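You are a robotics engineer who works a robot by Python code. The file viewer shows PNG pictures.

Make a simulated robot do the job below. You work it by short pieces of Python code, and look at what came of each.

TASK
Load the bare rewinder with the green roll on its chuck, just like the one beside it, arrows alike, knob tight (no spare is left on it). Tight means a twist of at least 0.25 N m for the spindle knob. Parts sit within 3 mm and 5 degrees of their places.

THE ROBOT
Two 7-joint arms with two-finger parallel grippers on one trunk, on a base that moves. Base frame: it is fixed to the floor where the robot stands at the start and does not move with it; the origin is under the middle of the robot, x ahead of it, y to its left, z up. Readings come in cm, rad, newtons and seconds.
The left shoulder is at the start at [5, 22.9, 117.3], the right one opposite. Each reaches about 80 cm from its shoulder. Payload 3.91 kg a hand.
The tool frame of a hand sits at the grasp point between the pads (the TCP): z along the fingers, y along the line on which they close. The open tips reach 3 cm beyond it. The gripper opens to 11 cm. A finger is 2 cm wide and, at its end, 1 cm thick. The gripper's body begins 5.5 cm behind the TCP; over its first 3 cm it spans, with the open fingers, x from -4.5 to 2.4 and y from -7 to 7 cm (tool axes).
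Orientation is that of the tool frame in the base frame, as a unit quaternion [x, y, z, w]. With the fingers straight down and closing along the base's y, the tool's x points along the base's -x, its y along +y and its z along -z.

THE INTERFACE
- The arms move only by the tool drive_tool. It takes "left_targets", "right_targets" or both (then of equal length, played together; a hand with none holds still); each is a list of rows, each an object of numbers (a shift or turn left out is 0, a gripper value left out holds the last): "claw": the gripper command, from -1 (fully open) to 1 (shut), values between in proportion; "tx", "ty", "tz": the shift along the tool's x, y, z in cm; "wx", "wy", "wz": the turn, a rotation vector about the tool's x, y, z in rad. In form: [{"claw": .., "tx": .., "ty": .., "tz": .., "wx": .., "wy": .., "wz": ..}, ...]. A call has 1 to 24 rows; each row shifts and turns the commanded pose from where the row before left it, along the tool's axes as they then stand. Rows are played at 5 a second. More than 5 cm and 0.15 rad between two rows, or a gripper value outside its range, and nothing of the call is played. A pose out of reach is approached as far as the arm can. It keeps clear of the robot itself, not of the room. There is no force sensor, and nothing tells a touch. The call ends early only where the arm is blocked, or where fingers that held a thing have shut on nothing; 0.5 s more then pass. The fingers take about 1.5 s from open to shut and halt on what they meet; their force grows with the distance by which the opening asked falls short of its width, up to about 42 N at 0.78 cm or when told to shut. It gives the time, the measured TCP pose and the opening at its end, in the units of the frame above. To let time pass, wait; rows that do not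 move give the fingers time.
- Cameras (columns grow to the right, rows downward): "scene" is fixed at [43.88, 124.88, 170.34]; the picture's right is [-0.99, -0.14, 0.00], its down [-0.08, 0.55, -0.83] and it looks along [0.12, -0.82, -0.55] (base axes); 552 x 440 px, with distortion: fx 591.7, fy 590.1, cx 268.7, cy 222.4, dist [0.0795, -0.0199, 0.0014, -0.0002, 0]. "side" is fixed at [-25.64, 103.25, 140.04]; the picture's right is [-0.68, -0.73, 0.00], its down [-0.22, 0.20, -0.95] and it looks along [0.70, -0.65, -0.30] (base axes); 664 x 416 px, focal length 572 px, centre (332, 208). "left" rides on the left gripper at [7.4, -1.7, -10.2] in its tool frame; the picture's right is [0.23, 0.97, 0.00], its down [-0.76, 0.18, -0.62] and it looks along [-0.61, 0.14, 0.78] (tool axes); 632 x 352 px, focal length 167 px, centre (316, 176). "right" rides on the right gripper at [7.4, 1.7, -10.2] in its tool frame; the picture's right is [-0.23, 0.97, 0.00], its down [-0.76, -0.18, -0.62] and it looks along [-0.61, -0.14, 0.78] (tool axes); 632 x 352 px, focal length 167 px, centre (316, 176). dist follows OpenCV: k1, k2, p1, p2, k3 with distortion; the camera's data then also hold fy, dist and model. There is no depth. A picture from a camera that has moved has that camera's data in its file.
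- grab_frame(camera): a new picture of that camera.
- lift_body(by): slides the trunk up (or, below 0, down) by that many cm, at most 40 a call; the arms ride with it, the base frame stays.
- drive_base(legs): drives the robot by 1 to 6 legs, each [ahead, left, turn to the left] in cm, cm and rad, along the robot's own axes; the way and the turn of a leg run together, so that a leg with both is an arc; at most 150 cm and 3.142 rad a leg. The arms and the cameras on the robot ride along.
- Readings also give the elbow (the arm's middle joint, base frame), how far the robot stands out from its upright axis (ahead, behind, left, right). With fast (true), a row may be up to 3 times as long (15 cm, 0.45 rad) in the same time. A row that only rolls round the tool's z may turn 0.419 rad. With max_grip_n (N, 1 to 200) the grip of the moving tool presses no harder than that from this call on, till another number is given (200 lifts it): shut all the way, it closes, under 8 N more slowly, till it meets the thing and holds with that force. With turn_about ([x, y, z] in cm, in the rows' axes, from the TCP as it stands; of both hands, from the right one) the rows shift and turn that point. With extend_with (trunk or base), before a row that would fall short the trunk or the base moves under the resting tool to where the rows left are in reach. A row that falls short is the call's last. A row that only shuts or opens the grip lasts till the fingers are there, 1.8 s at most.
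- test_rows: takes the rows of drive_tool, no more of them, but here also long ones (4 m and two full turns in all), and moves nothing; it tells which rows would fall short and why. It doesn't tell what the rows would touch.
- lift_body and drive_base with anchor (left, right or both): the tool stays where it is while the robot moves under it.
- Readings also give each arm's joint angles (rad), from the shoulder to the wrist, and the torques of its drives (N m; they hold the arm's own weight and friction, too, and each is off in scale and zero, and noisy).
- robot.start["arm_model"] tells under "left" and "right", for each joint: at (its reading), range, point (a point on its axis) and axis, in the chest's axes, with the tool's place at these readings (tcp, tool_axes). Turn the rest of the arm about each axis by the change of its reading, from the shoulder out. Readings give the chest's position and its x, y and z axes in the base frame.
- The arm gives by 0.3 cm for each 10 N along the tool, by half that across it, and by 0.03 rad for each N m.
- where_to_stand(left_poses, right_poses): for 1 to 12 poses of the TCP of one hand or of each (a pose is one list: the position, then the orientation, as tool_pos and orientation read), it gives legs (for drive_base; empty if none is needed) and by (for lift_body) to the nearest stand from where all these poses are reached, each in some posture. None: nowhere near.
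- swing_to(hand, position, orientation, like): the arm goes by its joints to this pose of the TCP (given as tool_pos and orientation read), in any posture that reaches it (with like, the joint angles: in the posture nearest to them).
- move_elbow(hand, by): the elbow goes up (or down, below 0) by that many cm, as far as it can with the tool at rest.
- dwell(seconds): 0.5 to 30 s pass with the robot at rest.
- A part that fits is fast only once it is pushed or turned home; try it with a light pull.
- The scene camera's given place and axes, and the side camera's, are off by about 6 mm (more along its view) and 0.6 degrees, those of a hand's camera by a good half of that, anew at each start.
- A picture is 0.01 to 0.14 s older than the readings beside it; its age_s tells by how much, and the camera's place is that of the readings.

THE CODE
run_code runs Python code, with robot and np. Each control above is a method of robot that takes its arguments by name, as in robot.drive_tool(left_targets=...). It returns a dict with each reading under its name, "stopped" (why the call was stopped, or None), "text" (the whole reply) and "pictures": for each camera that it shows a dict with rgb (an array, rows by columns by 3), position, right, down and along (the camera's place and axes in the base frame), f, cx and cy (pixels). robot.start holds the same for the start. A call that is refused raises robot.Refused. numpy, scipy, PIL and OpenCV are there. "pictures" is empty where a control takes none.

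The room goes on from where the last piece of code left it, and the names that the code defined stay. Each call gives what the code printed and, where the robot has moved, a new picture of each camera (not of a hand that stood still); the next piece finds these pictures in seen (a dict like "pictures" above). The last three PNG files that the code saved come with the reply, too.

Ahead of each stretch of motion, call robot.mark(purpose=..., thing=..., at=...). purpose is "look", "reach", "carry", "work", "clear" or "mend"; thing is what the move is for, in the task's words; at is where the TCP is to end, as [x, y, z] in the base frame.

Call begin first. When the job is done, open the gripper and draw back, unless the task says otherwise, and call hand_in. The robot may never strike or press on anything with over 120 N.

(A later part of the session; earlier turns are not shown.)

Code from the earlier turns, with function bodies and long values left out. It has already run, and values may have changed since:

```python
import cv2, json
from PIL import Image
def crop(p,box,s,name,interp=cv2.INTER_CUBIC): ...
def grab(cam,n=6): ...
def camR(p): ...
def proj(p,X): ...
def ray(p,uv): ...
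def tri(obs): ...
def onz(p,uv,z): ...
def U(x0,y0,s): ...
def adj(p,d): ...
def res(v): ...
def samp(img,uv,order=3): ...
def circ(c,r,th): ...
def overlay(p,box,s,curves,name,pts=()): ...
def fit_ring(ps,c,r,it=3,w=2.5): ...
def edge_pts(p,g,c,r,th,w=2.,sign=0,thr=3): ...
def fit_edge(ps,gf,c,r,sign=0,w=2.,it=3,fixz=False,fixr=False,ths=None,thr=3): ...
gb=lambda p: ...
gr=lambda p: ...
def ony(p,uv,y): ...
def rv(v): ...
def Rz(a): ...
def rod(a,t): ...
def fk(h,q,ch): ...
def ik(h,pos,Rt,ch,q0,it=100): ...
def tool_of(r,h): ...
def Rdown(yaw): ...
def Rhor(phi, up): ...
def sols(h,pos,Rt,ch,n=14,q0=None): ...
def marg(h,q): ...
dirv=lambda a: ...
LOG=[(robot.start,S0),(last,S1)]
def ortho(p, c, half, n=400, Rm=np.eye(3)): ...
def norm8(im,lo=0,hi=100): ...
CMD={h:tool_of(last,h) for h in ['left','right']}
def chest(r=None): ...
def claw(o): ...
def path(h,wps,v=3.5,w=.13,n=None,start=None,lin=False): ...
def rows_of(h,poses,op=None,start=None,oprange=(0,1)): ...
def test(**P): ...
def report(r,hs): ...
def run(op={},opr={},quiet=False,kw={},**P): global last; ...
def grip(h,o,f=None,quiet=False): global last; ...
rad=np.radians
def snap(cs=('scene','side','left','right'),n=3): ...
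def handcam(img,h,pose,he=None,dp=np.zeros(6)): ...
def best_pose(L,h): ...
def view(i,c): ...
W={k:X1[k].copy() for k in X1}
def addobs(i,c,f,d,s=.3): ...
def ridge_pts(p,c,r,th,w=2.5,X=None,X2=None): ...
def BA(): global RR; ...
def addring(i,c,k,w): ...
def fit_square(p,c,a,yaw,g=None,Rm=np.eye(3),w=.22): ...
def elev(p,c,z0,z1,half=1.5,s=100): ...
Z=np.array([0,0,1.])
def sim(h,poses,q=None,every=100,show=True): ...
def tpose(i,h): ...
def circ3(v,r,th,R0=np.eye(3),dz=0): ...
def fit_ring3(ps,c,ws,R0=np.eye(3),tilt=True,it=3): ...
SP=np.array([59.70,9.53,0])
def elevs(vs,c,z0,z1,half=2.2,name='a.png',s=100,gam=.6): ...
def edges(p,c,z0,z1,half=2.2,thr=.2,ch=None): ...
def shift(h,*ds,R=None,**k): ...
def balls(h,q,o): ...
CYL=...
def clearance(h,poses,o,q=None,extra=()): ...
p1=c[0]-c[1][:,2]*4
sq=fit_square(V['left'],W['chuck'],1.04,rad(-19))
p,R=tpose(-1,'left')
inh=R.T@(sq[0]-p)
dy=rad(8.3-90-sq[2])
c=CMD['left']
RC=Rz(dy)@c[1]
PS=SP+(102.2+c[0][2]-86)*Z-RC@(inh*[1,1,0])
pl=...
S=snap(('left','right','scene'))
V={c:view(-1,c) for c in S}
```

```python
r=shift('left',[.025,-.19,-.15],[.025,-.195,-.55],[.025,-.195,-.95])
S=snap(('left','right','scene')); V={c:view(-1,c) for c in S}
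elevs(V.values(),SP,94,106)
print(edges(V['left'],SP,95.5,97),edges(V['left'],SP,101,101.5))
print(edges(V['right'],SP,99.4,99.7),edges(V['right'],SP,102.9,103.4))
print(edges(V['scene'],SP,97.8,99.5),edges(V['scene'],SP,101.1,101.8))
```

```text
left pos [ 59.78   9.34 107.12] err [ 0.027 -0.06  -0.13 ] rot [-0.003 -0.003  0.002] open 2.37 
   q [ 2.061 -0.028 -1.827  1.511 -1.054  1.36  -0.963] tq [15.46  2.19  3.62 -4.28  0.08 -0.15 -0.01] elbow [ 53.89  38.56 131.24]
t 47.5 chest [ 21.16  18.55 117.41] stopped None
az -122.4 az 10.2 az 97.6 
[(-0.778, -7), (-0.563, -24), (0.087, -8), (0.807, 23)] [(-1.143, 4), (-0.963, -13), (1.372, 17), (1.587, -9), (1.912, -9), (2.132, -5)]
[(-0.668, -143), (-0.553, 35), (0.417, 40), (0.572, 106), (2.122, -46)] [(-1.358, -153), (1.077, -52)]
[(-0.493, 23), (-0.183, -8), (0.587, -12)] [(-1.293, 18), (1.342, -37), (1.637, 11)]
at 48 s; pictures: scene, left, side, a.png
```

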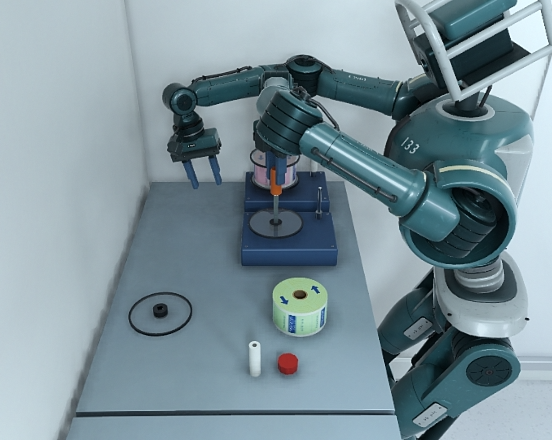

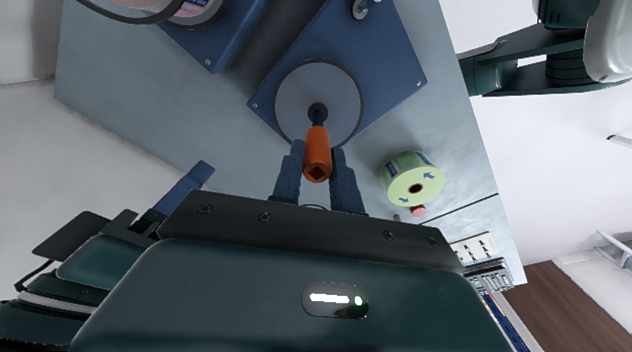

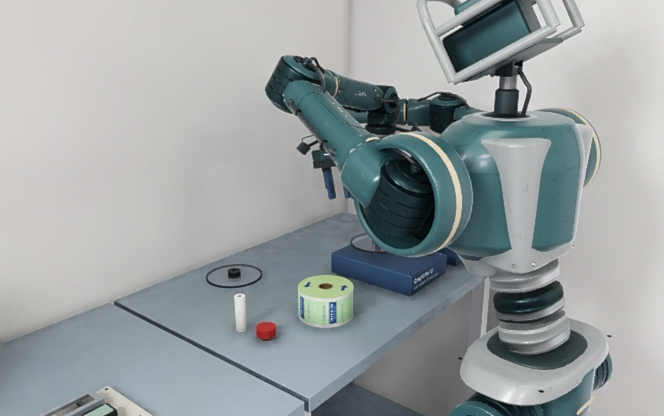

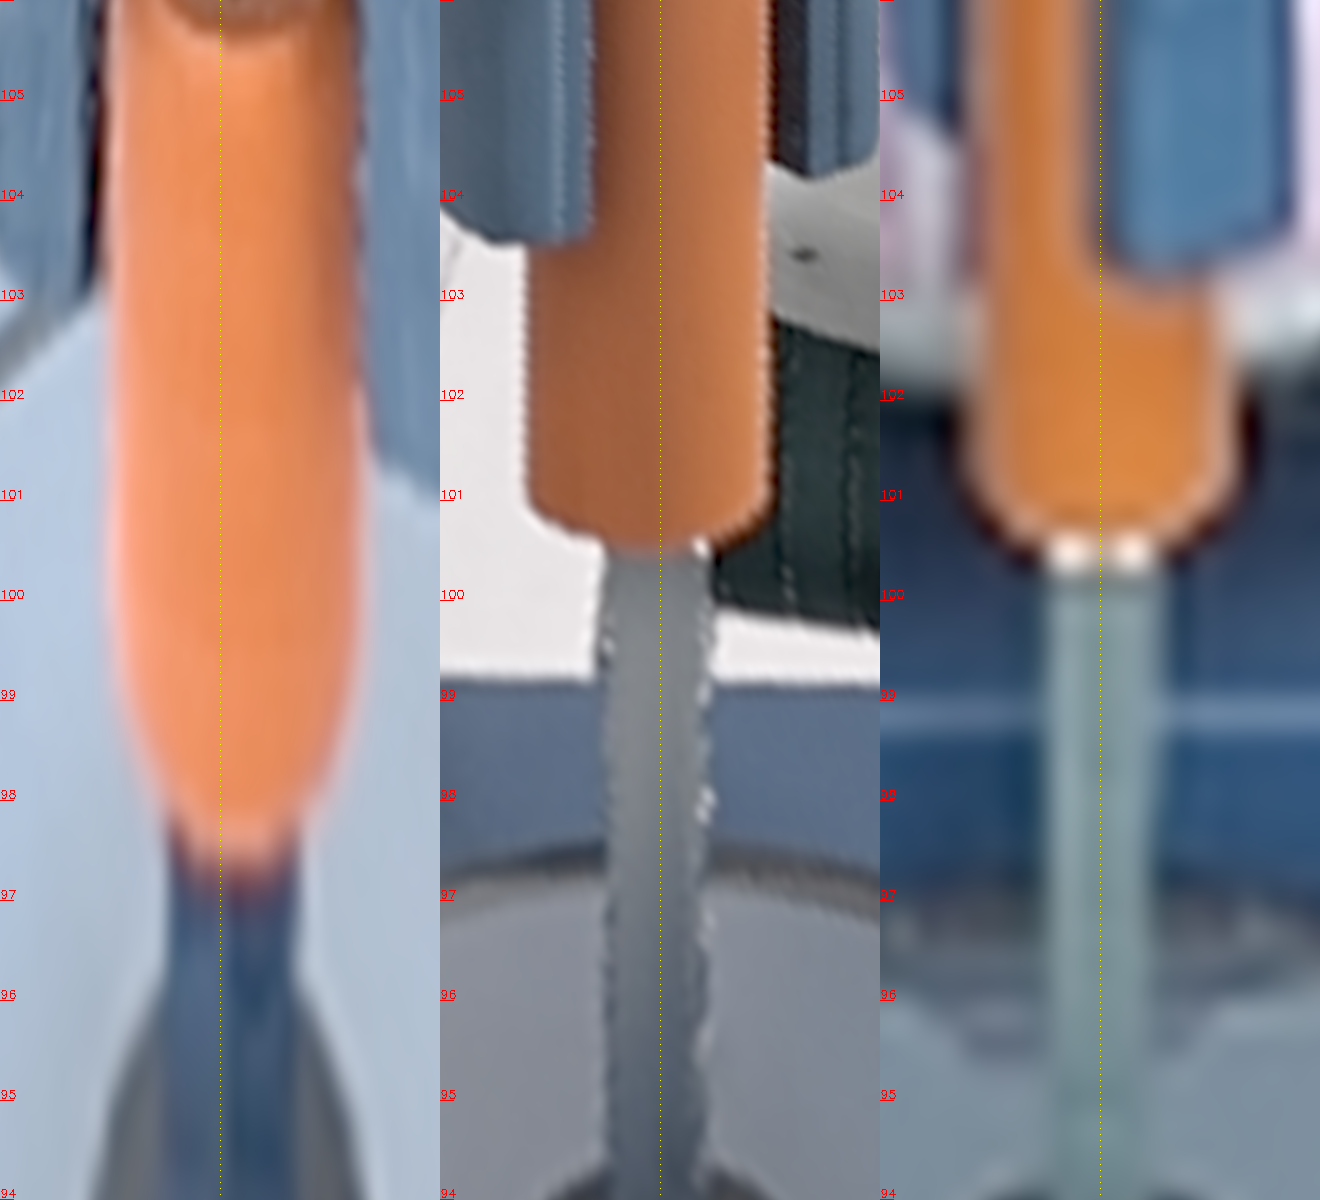

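```python
r=shift('left',[-.02,.065,-.03],[-.02,.065,-.2],[-.02,.065,-.4],[-.02,.065,-.6],[-.02,.065,-.8])
S=snap(('left','right','scene')); V={c:view(-1,c) for c in S}
elevs(V.values(),SP,97,108)
def diffshift(a,b,box):
    x0,y0,x1,y1=box; A=a['avg'][y0:y1,x0:x1].mean(2).astype(np.float32); B=b['avg'][y0:y1,x0:x1].mean(2).astype(np.float32)
    cc,M=cv2.findTransformECC(A,B,np.eye(2,3,dtype=np.float32),cv2.MOTION_EUCLIDEAN,(3,100,1e-6),None,1); c=np.array([x1-x0,y1-y0])/2
    return round(cc,3),M[:,:2]@c+M[:,2]-c,round(float(np.degrees(np.arctan2(M[1,0],M[0,0]))),2)
print(diffshift(LOG[-2][1]['left'],LOG[-1][1]['left'],(306,163,329,182)))
```

```text
left pos [ 59.74   9.55 106.23] err [ 0.007  0.085 -0.22 ] rot [-0.    -0.004  0.002] open 2.37 
   q [ 2.051 -0.026 -1.838  1.527 -1.068  1.342 -0.955] tq [15.24  1.96  3.81 -4.72  0.33  0.11 -0.08] elbow [ 54.06  38.49 131.1 ]
t 49.0 chest [ 21.17  18.56 117.41] stopped None
az -123.5 az 10.3 az 97.6 
(0.996, array([ 0.051, -0.009]), 0.5)
at 49 s; pictures: scene, left, side, a.png
```

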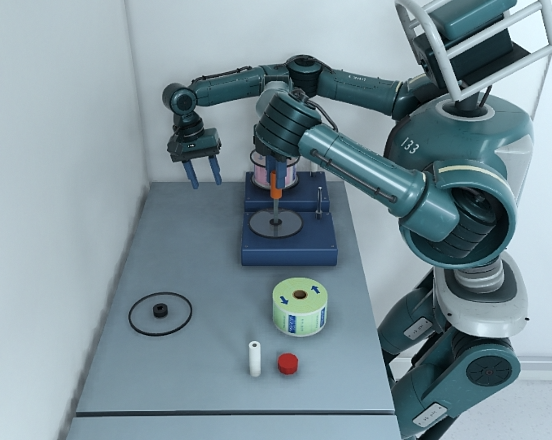

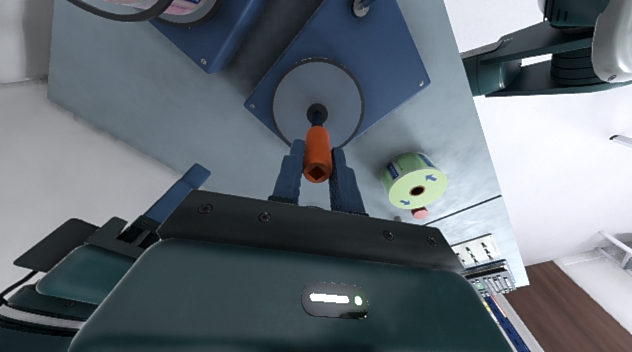

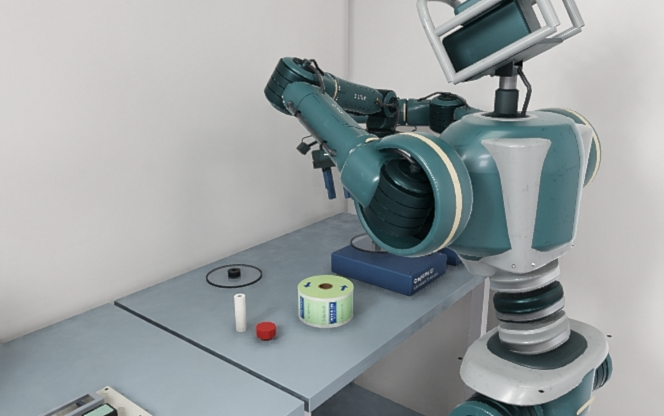

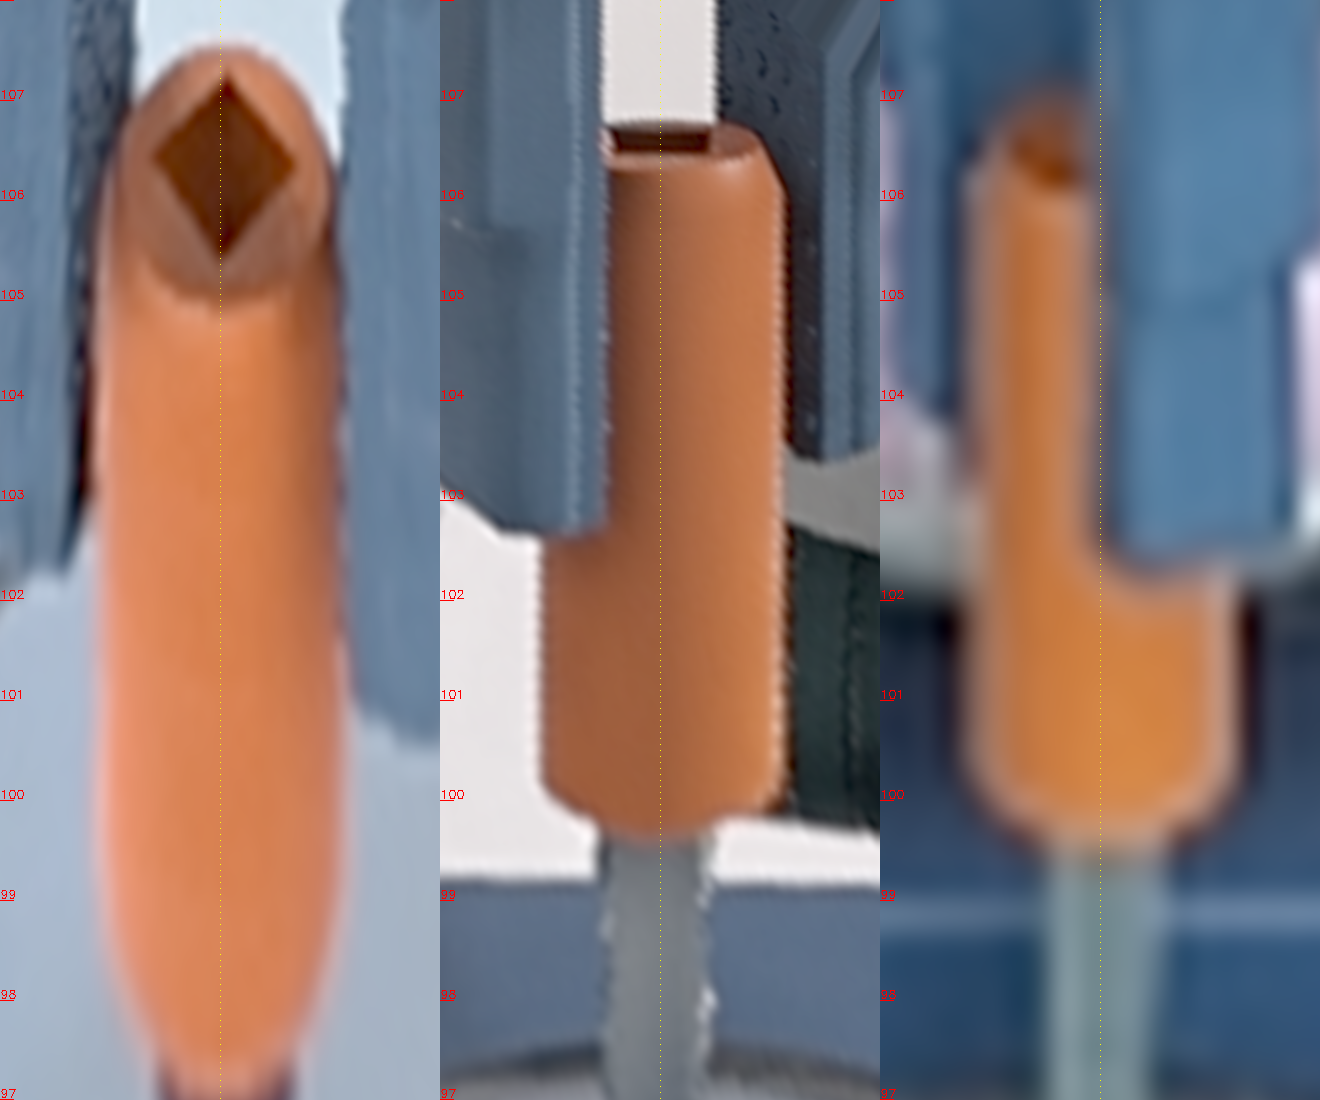

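```python
c=CMD['left']
r=run(left=path('left',[(c[0]+[.02,-.04,-7.2],c[1])],v=.8))
S=snap(('left','right','scene')); V={c:view(-1,c) for c in S}
elevs(V.values(),SP,91,103)
```

```text
left pos [59.87  9.59 99.21] err [ 0.117  0.165 -0.04 ] rot [-0.003 -0.003  0.002] open 2.37 
   q [ 1.948 -0.054 -1.943  1.559 -1.162  1.208 -0.916] tq [15.47  1.61  3.48 -4.    0.14  0.08 -0.05] elbow [ 54.99  37.65 128.13]
t 51.5 chest [ 21.12  18.57 117.43] stopped None
az -122.7 az 10.3 az 97.6
at 52 s; pictures: scene, left, side, a.png
```

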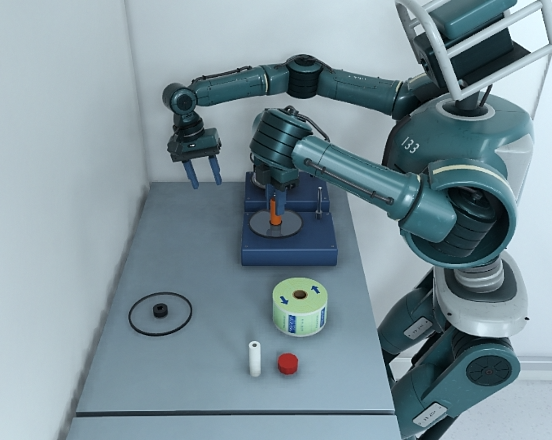

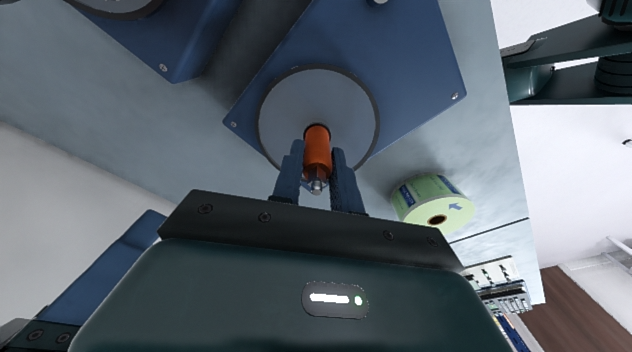

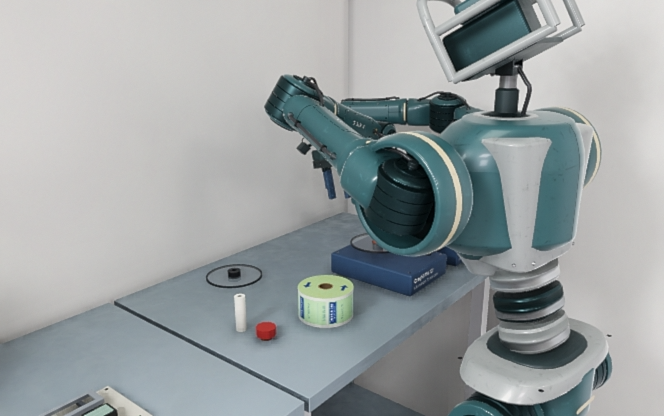

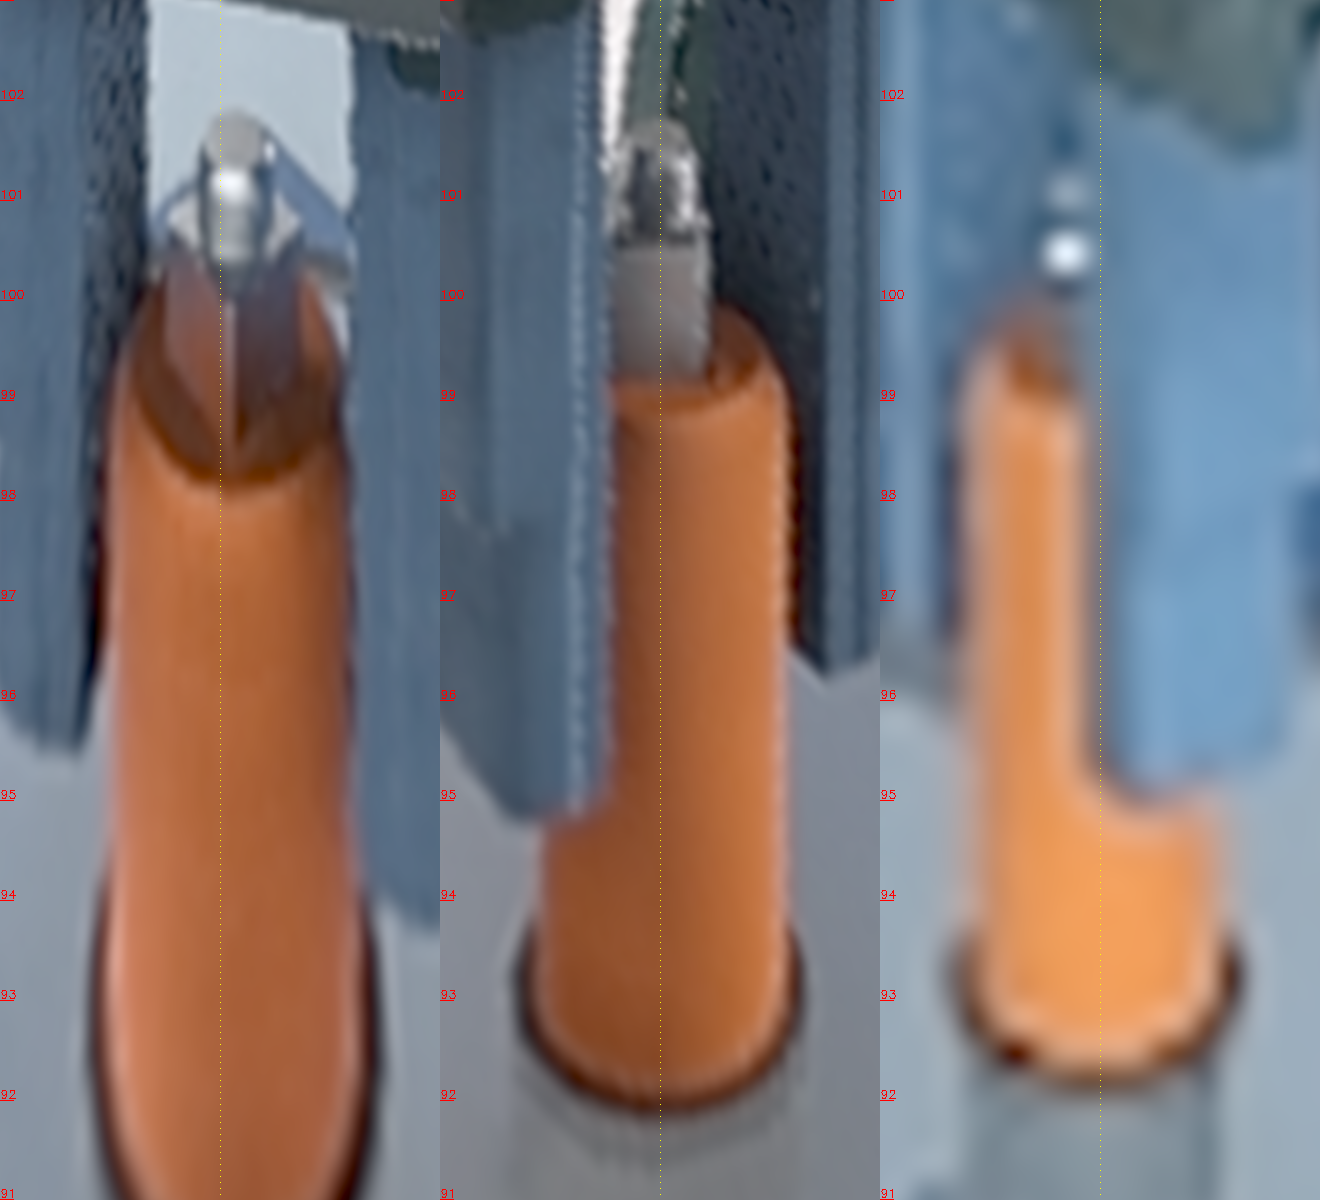

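```python
c=CMD['left']; RY=Rdown(rad(45)); PR=np.r_[W['roll'][:2],96.3]-1.3*RY[:,0]
pl=path('left',[(c[0]+[-.1,.3,6.3],c[1]),([55.5,24,104],RY),(PR,RY)],v=3.5)
print(np.round([p for p,R in pl],1)); sim('left',pl); clearance('left',pl[:3],4.5); clearance('left',pl[3:],11); test(left=pl+[(PR-6.2*Z,RY)])
robot.mark(purpose="clear",thing="orange chuck",at=(c[0]+[0,0,6.3]).tolist())
r=grip('left',4.6,quiet=True)
robot.mark(purpose="reach",thing="green roll",at=(PR-6.1*Z).tolist())
r=run(left=pl,op={'left':11},opr={'left':(0,.6)})
S=snap(); V={c:view(-1,c) for c in S}; iR=len(LOG)-1
crop(S['left'],(200,60,440,220),6,'a.png',cv2.INTER_LANCZOS4)
print(W['roll'],fit_edge([V['left']],gb,W['roll'],5.45,-1,w=4,fixz=True),fit_edge([V['left'],view(0,'scene'),view(0,'side'),view(0,'right'),view(0,'left'),view(1,'left')],gb,W['roll'],5.45,-1,w=3))
```

```text
[[ 59.7   9.4 101.5]
 [ 59.7   9.6 104.9]
 [ 59.5  10.3 105.5]
 [ 58.6  13.3 105.3]
 [ 57.4  17.5 104.9]
 [ 56.1  21.9 104.4]
 [ 55.1  25.3 103.6]
 [ 54.3  28.2 102.1]
 [ 53.5  31.1  99.9]
 [ 52.8  33.4  97.6]
 [ 52.5  34.5  96.3]]
10 [52.5 34.5 96.3] [ 2.08  0.76 -2.2   2.35 -1.49  1.13 -0.89] elb [ 47.7  61.4 127.9] wr [ 52.5  34.5 115.3]
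  margins [0.83 0.35 0.36 0.16 1.38 0.69 2.05] bad 0
{'spindle': (0.9, 0, 4)}
{'roll': (1.0, 7, 0), 'spindle': (1.8, 0, 0)}
every row is in reach
left pos [52.53 34.7  96.45] err [0.061 0.183 0.15 ] rot [-0.001 -0.003 -0.001] open 11.0 
   q [ 2.084  0.768 -2.208  2.354 -1.484  1.136 -0.901] tq [11.74 -1.7   2.99 -2.05  0.08  0.07 -0.01] elbow [ 47.47  61.46 127.55]
t 55.0 chest [ 21.12  18.57 117.38] stopped None
[51.55  33.598 92.226] (array([51.598, 33.493, 92.226,  5.518]), 0.154, 72) (array([51.604, 33.528, 92.189,  5.526]), 0.335, 430)
at 55 s; pictures: scene, left, side, a.png
```

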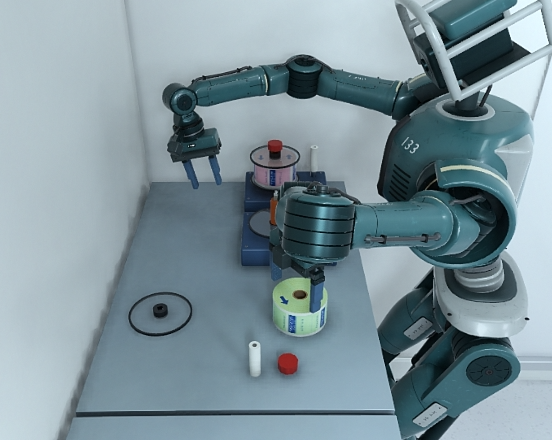

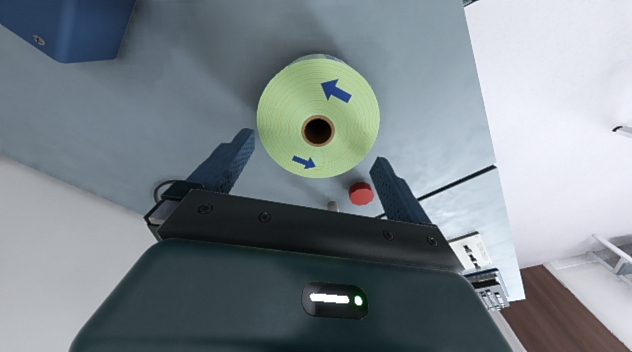

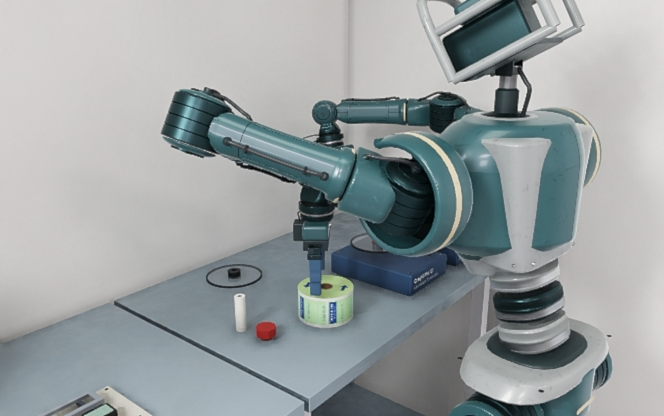

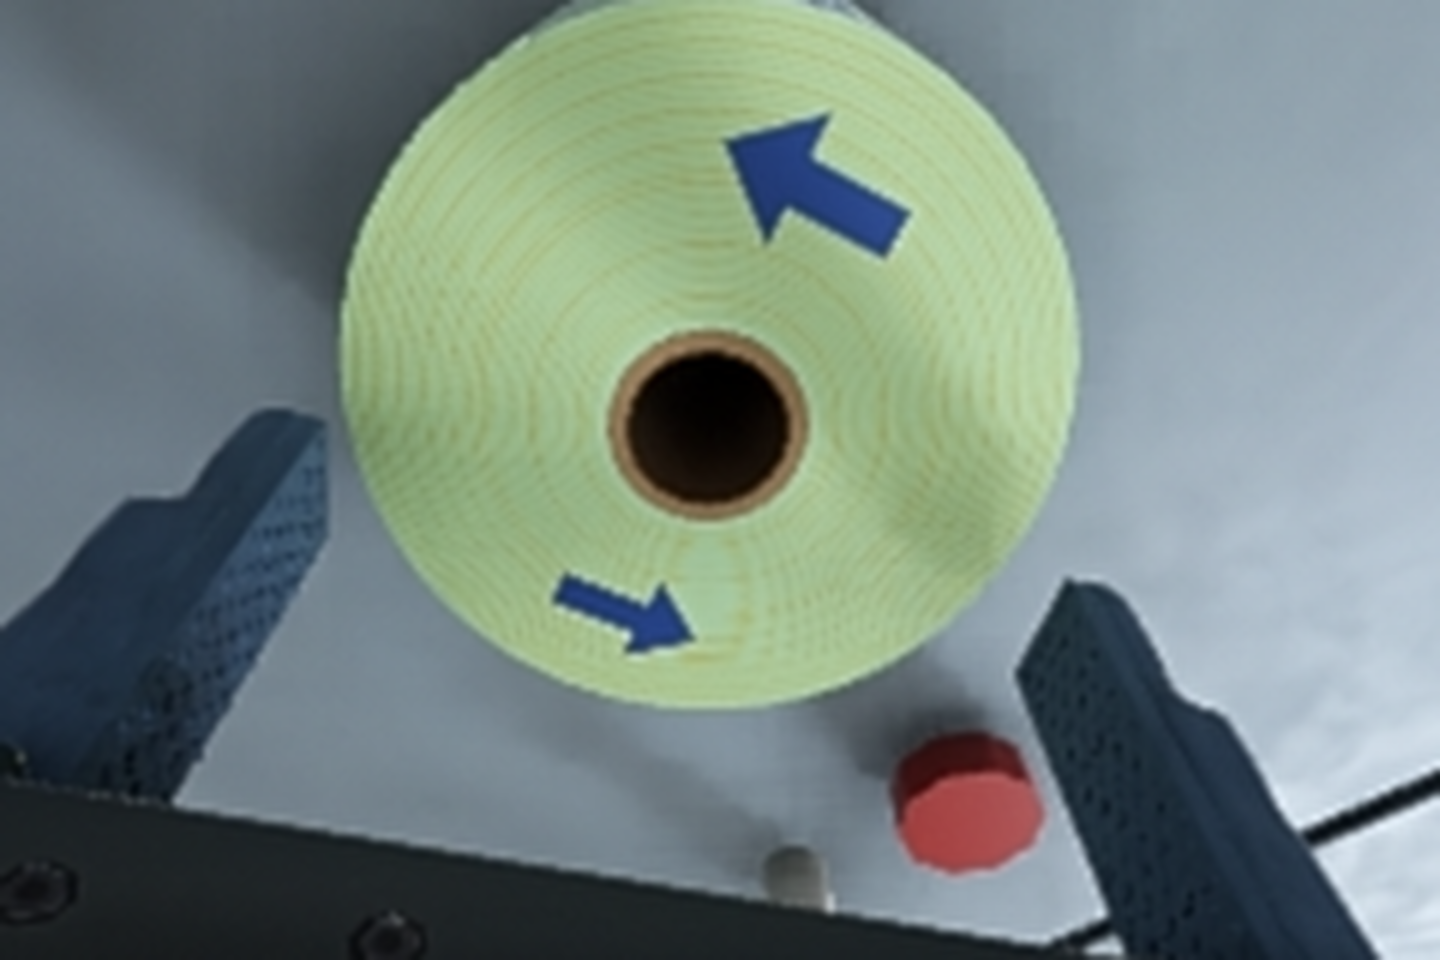

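```python
v=fit_edge([V['left']],gb,W['roll'],5.5,-1,w=4,fixr=True)[0]; p,R=tpose(-1,'left'); inh=R.T@(v[:3]-p); print(v,inh)
c=CMD['left']; ctr=np.r_[v[:2],0]-np.r_[(p-c[0])[:2],0]*.5
pl=path('left',[(ctr+94.8*Z-2.8*RY[:,0],RY),(ctr+90.9*Z-2.7*RY[:,0],RY),(ctr+90.2*Z-1.85*RY[:,0],RY)],v=1.1)
print(np.round([np.r_[(p_-ctr)@RY[:,:2],p_[2]] for p_,_ in pl],2))
```

```text
[51.587 33.474 92.271  5.5  ] [ 1.548 -0.273  4.099]
[[-1.9   0.13 95.98]
 [-2.61  0.03 95.32]
 [-2.8   0.   94.42]
 [-2.79  0.   93.32]
 [-2.76 -0.   92.15]
 [-2.72 -0.   91.12]
 [-2.33 -0.   90.48]
 [-1.85 -0.   90.2 ]]
at 55 s; pictures: none, as the robot has not moved
```

```python
ctr=np.r_[v[:2],0]-np.r_[(p-c[0])[:2],0]*.7
pl=path('left',[(ctr+94.8*Z-2.8*RY[:,0],RY),(ctr+90.9*Z-2.7*RY[:,0],RY),(ctr+90.2*Z-1.8*RY[:,0],RY)],v=1.0)
r=run(left=pl)
S=snap(('left','side')); V={c:view(-1,c) for c in S}
crop(S['left'],(180,40,460,230),5,'a.png',cv2.INTER_LANCZOS4)
def roll_in_hand(i,guess=(1.8,0,-2.05)):
    q=handcam(LOG[i][1]['left'],'left',(np.zeros(3),Rdown(0))); g=Rdown(0)@np.array(guess)
    a=fit_edge([q],gb,g,5.5,-1,w=6,fixr=True,ths=[np.r_[np.linspace(-1,1,20),np.linspace(1.75,4.5,50)]]); b=fit_edge([q],gr,a[0][:3],1.27,1,w=3,fixz=True)
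    return Rdown(0).T@a[0][:3],a[1:],Rdown(0).T@b[0][:3],b[0][3]
print(roll_in_hand(-1))
```

```text
left pos [53.15 34.79 90.19] err [ 0.301  0.214 -0.01 ] rot [ 0.001  0.003 -0.003] open 11.0 
   q [ 1.838  0.763 -2.178  2.293 -1.705  1.133 -0.848] tq [12.29 -1.3   3.35 -0.11  0.11 -0.34  0.03] elbow [ 49.56  61.82 122.19]
t 57.2 chest [ 21.21  18.52 117.05] stopped None
(array([ 1.949,  0.033, -1.982]), (0.751, 58), array([ 1.915,  0.044, -1.982]), np.float64(1.2561499989403753))
at 57 s; pictures: scene, left, side, a.png
```

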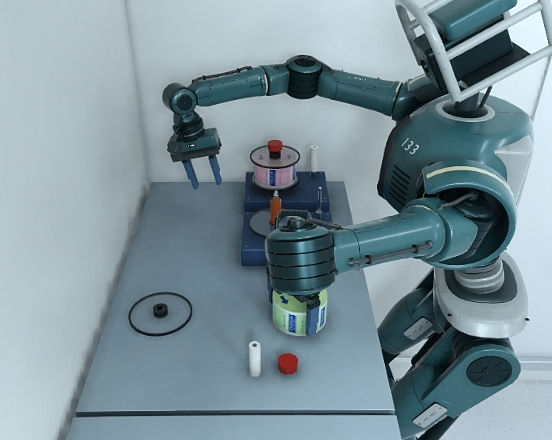

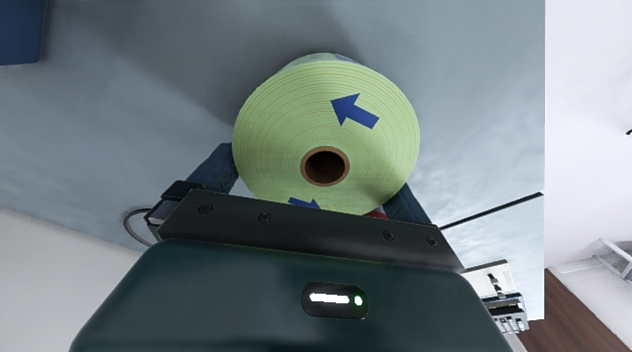

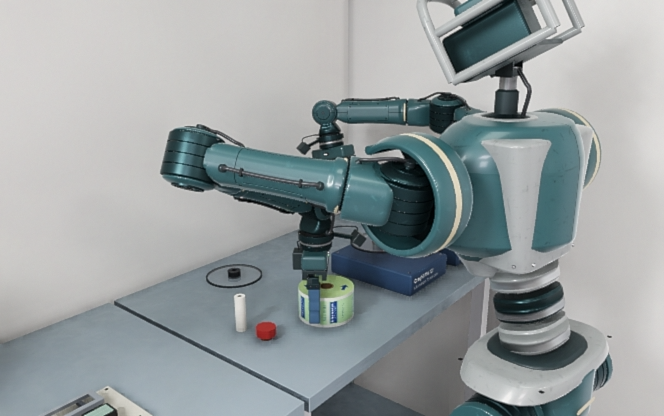

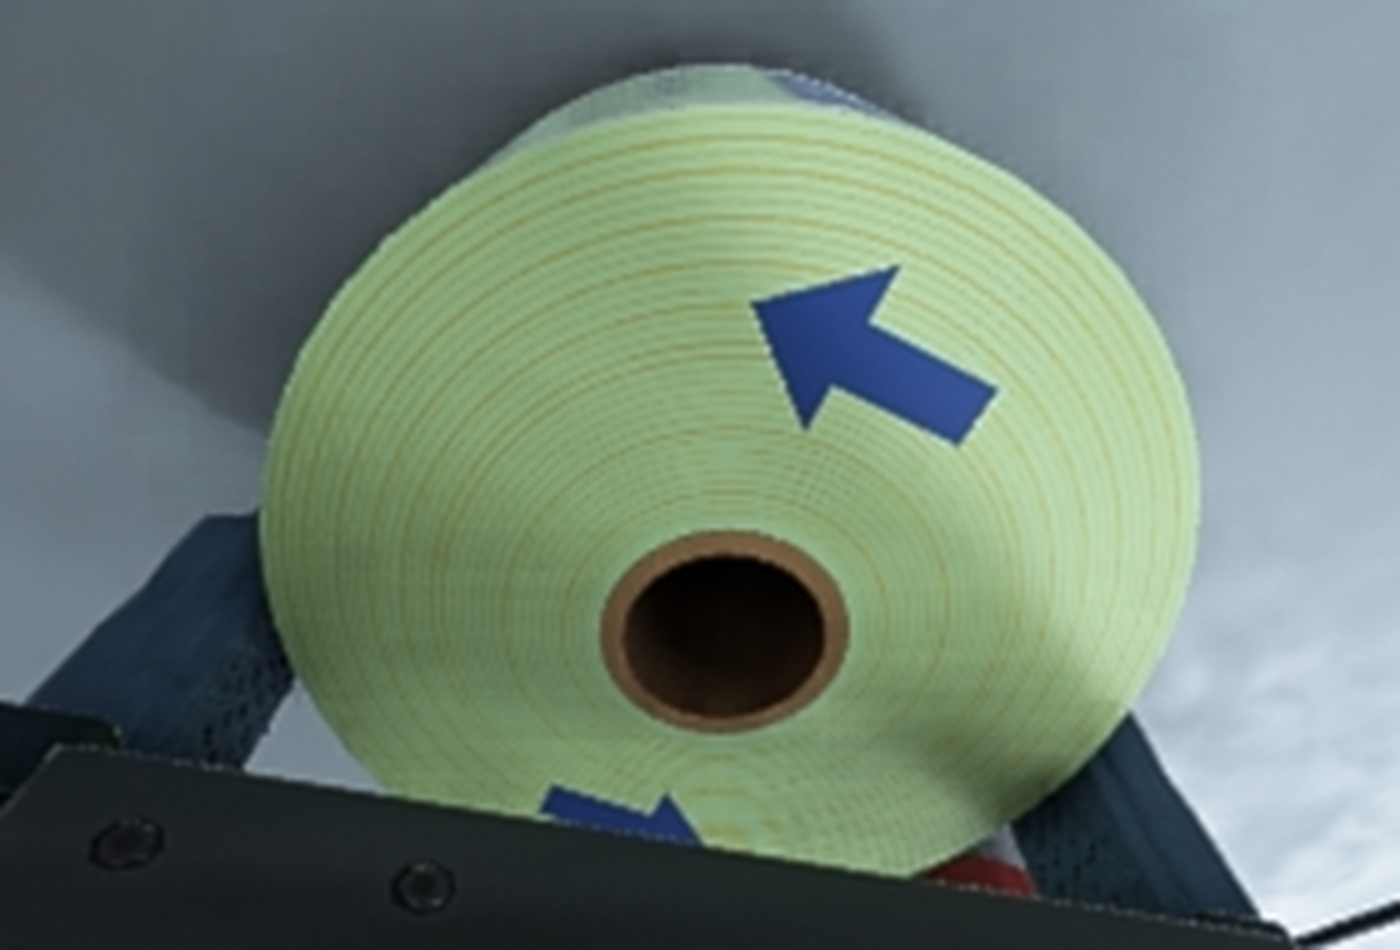

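```python
r=grip('left',0,36)
S=snap(('left',)); print(roll_in_hand(-1,(1.95,0,-2)))
c=CMD['left']
if r['left_opening']>10.4:
    robot.mark(purpose="carry",thing="green roll, onto the chuck",at=(SP+97.3*Z-1.95*RY[:,0]).tolist())
    r=run(left=path('left',[(c[0]+2*Z,c[1])],v=.8))
    S=snap(('left','side')); print(roll_in_hand(-1,(1.95,0,-2)))
    print(diffshift(LOG[-2][1]['left'],LOG[-1][1]['left'],(290,85,390,195)))
    crop(S['side'],(270,220,380,340),7,'a.png',cv2.INTER_LANCZOS4)
```

```text
left pos [53.13 34.75 90.19] err [ 0.281  0.174 -0.01 ] rot [ 0.001  0.003 -0.003] open 10.86 
   q [ 1.836  0.761 -2.178  2.293 -1.705  1.133 -0.846] tq [12.42 -0.36  3.34 -0.1   0.14 -0.25 -0.08] elbow [ 49.17  61.37 122.17]
t 58.3 chest [ 21.21  18.51 117.05] stopped None
(array([ 1.926, -0.017, -1.977]), (0.759, 58), array([ 1.89 , -0.007, -1.977]), np.float64(1.2570483582753487))
left pos [52.93 34.69 92.13] err [ 0.081  0.114 -0.07 ] rot [ 0.002  0.001 -0.001] open 10.86 
   q [ 1.88   0.78  -2.147  2.318 -1.649  1.168 -0.86 ] tq [13.71 -1.19  4.05 -1.04  0.22 -0.05 -0.07] elbow [ 48.52  61.95 123.24]
t 59.4 chest [ 21.23  18.53 117.05] stopped None
(array([ 1.922, -0.017, -1.974]), (0.737, 58), array([ 1.889, -0.006, -1.974]), np.float64(1.257449360276377))
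(0.999, array([0.005, 0.012]), -0.01)
at 59 s; pictures: scene, left, side, a.png
```

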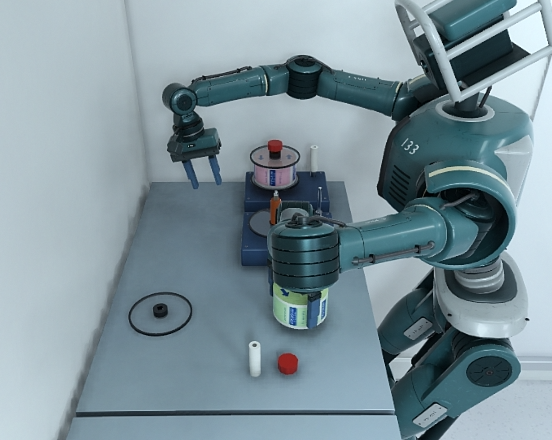

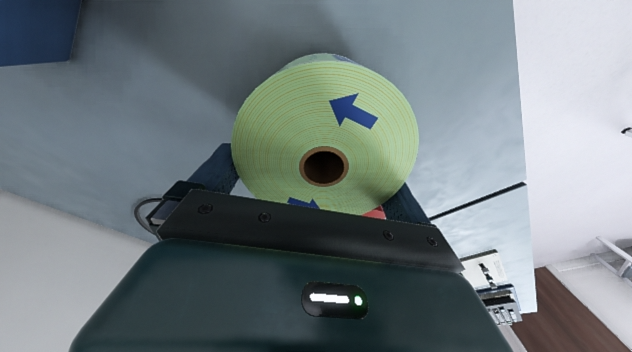

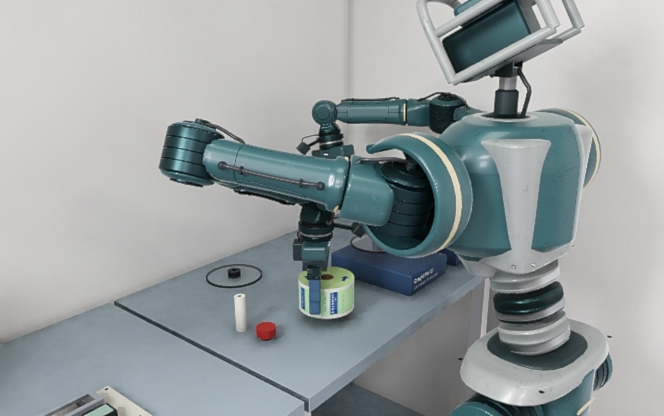

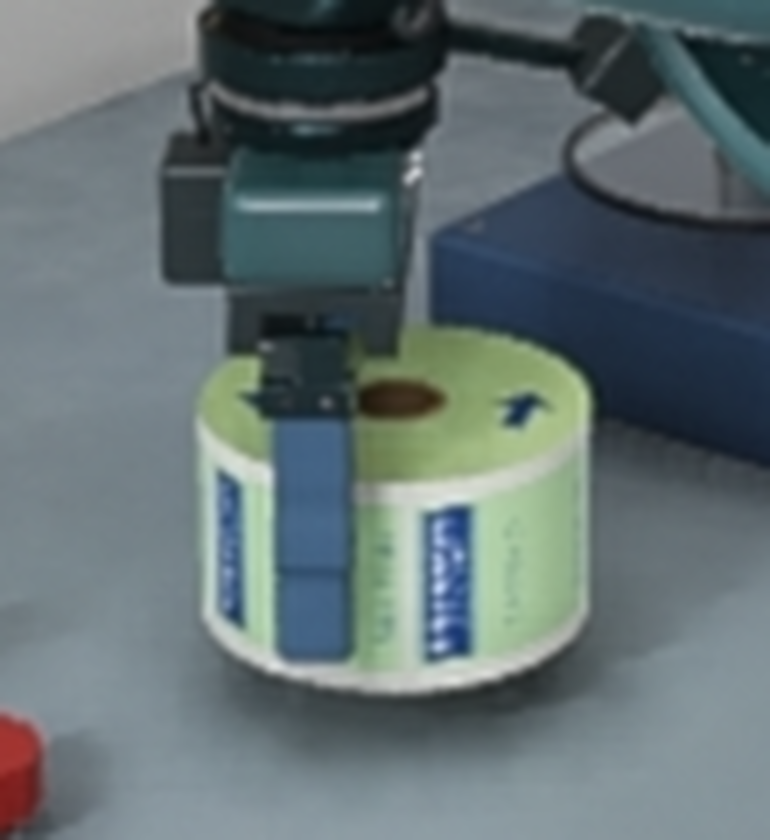

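```python
ims=[]
def arrows(p,c):
    im=ortho(p,c,6.8,408); a=np.linspace(6.8,-6.8,408); Xg,Yg=np.meshgrid(a,a,indexing='ij'); rr=np.hypot(Xg,Yg); b=im[...,2]-im[...,0]
    ring=(rr>2.6)&(rr<4.7); b=b-np.median(b[ring]); w=np.where(ring&(b>.5*b[ring].max()),b,0)
    an=np.degrees(np.angle((w*np.exp(2j*np.arctan2(Yg,Xg))).sum())/2); ims.append(norm8(im)); return round(float(an),1)
cm=W['ringM']-.17*Z
print('model',[arrows(view(i,c_),cm) for i,c_ in [(0,'scene'),(1,'right'),(0,'right')]])
print('green',[arrows(view(i,c_),[51.59,33.52,92.25]) for i,c_ in [(0,'scene'),(iR,'left'),(0,'right')]])
Image.fromarray(np.vstack([np.hstack(ims[:3]),np.hstack(ims[3:])])).save('a.png')
```

```text
model [11.4, 12.1, 14.3]
green [36.5, 36.4, 38.2]
at 59 s; pictures: a.png
```

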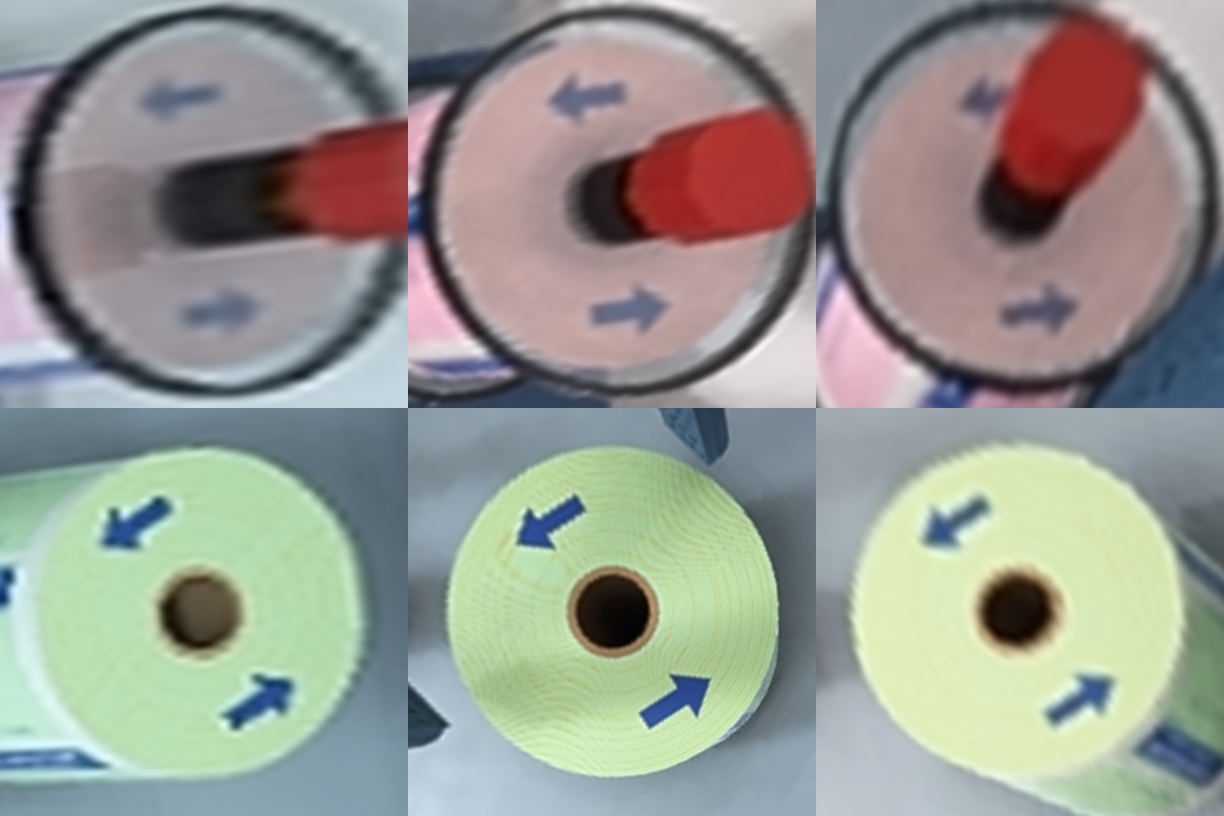

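```python
c=CMD['left']; RS=Rdown(rad(20)); PS=SP-1.9*RS[:,0]+[0,-.08,0]; CYL.pop('roll')
pl=path('left',[(c[0]+[.8,-2,9],Rdown(rad(40))),(PS+[-2.5,8,107.3],Rdown(rad(26))),(PS+107.2*Z,RS)],v=2.8)
pl+=path('left',[(PS+104.3*Z,RS)],start=pl[-1],v=1.1)
print(len(pl)); sim('left',pl); clearance('left',pl+[(PS+97.4*Z,RS)],11); t=robot.test_rows(left_targets=rows_of('left',pl))['text']; print(t)
if t.startswith('every'):
    r=run(left=pl)
    S=snap(('left','right','scene')); V={c:view(-1,c) for c in S}; print(roll_in_hand(-1,(1.95,0,-2)))
    elevs([V['right'],V['scene']],SP,90,108,half=7.5,s=50)
    p,R=tpose(-1,'left'); print(p+R@[1.9,0,4.28]-SP)
```

```text
18
17 [ 61.5  10.1 104.3] [ 1.95 -0.   -1.8   1.5  -1.17  1.39 -1.37] elb [ 55.4  39.2 128. ] wr [ 61.5  10.1 123.3]
  margins [0.88 0.4  0.44 0.18 1.26 0.57 1.62] bad 0
{'table': (4.4, 0, 4), 'other': (4.9, 13, 9), 'base': (3.3, 18, 4), 'spindle': (1.2, 18, 22), 'stack': (1.1, 18, 4)}
every row is in reach
left pos [ 61.62  10.06 104.17] err [ 0.135 -0.04  -0.13 ] rot [0.002 0.    0.003] open 10.86 
   q [ 1.937  0.002 -1.799  1.499 -1.183  1.386 -1.365] tq [18.55  1.76  5.04 -4.49  0.23  0.01 -0.06] elbow [ 55.28  39.36 128.19]
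t 63.6 chest [ 21.27  18.56 117.26] stopped None
(array([ 1.932, -0.027, -1.956]), (1.386, 58), array([ 1.873, -0.005, -1.956]), np.float64(1.2632874835607182))
az 10.2 az 97.6 
[ 0.102 -0.013 99.926]
at 64 s; pictures: scene, left, side, a.png
```

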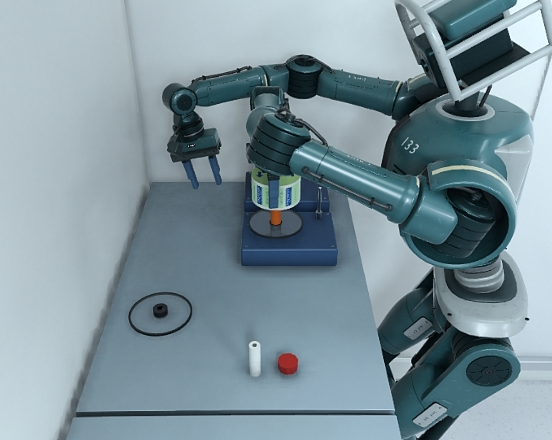

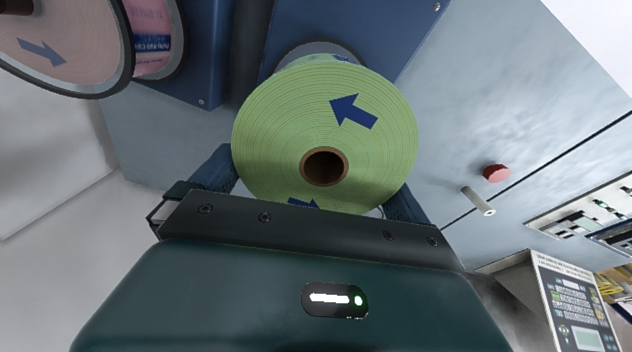

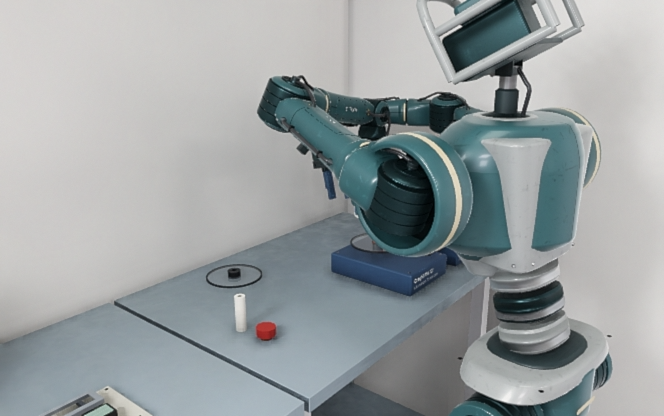

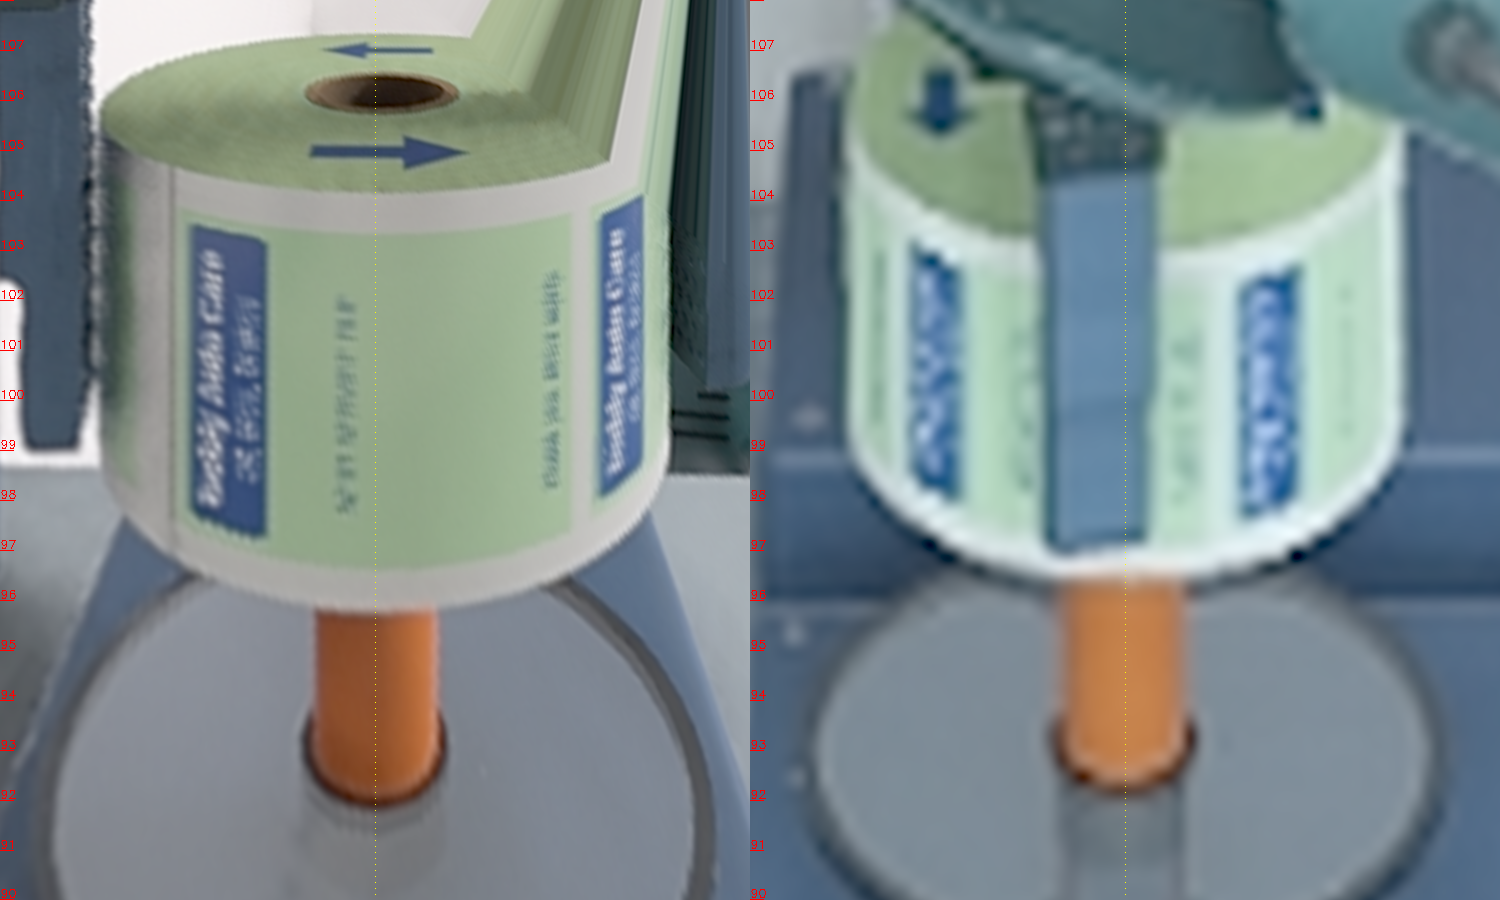

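```python
r=shift('left',[.03,-.08,-.2],[.03,-.08,-.6],[.03,-.08,-1.0],[.03,-.08,-1.4],[.03,-.08,-1.8])
S=snap(('left','right','scene')); V={c:view(-1,c) for c in S}; print(roll_in_hand(-1,(1.95,0,-2)))
print(diffshift(LOG[-2][1]['left'],LOG[-1][1]['left'],(290,85,390,195)))
elevs([V['right'],V['scene']],SP,90,108,half=7.5,s=40)
```

```text
left pos [ 61.56  10.1  103.1 ] err [0.045 0.08  0.6  ] rot [-0.008  0.001  0.003] open 10.86 
   q [ 1.916  0.    -1.808  1.501 -1.201  1.365 -1.361] tq [ 9.41  0.25  1.29 -2.2  -0.04 -0.59 -0.05] elbow [ 55.49  39.28 127.37]
t 64.8 chest [ 21.1   18.7  117.32] stopped None
(array([ 1.93 , -0.024, -1.965]), (1.274, 58), array([ 1.878, -0.007, -1.965]), np.float64(1.261742313789169))
(0.999, array([-0.009, -0.001]), 0.04)
az 10.5 az 97.6
at 65 s; pictures: scene, left, side, a.png
```

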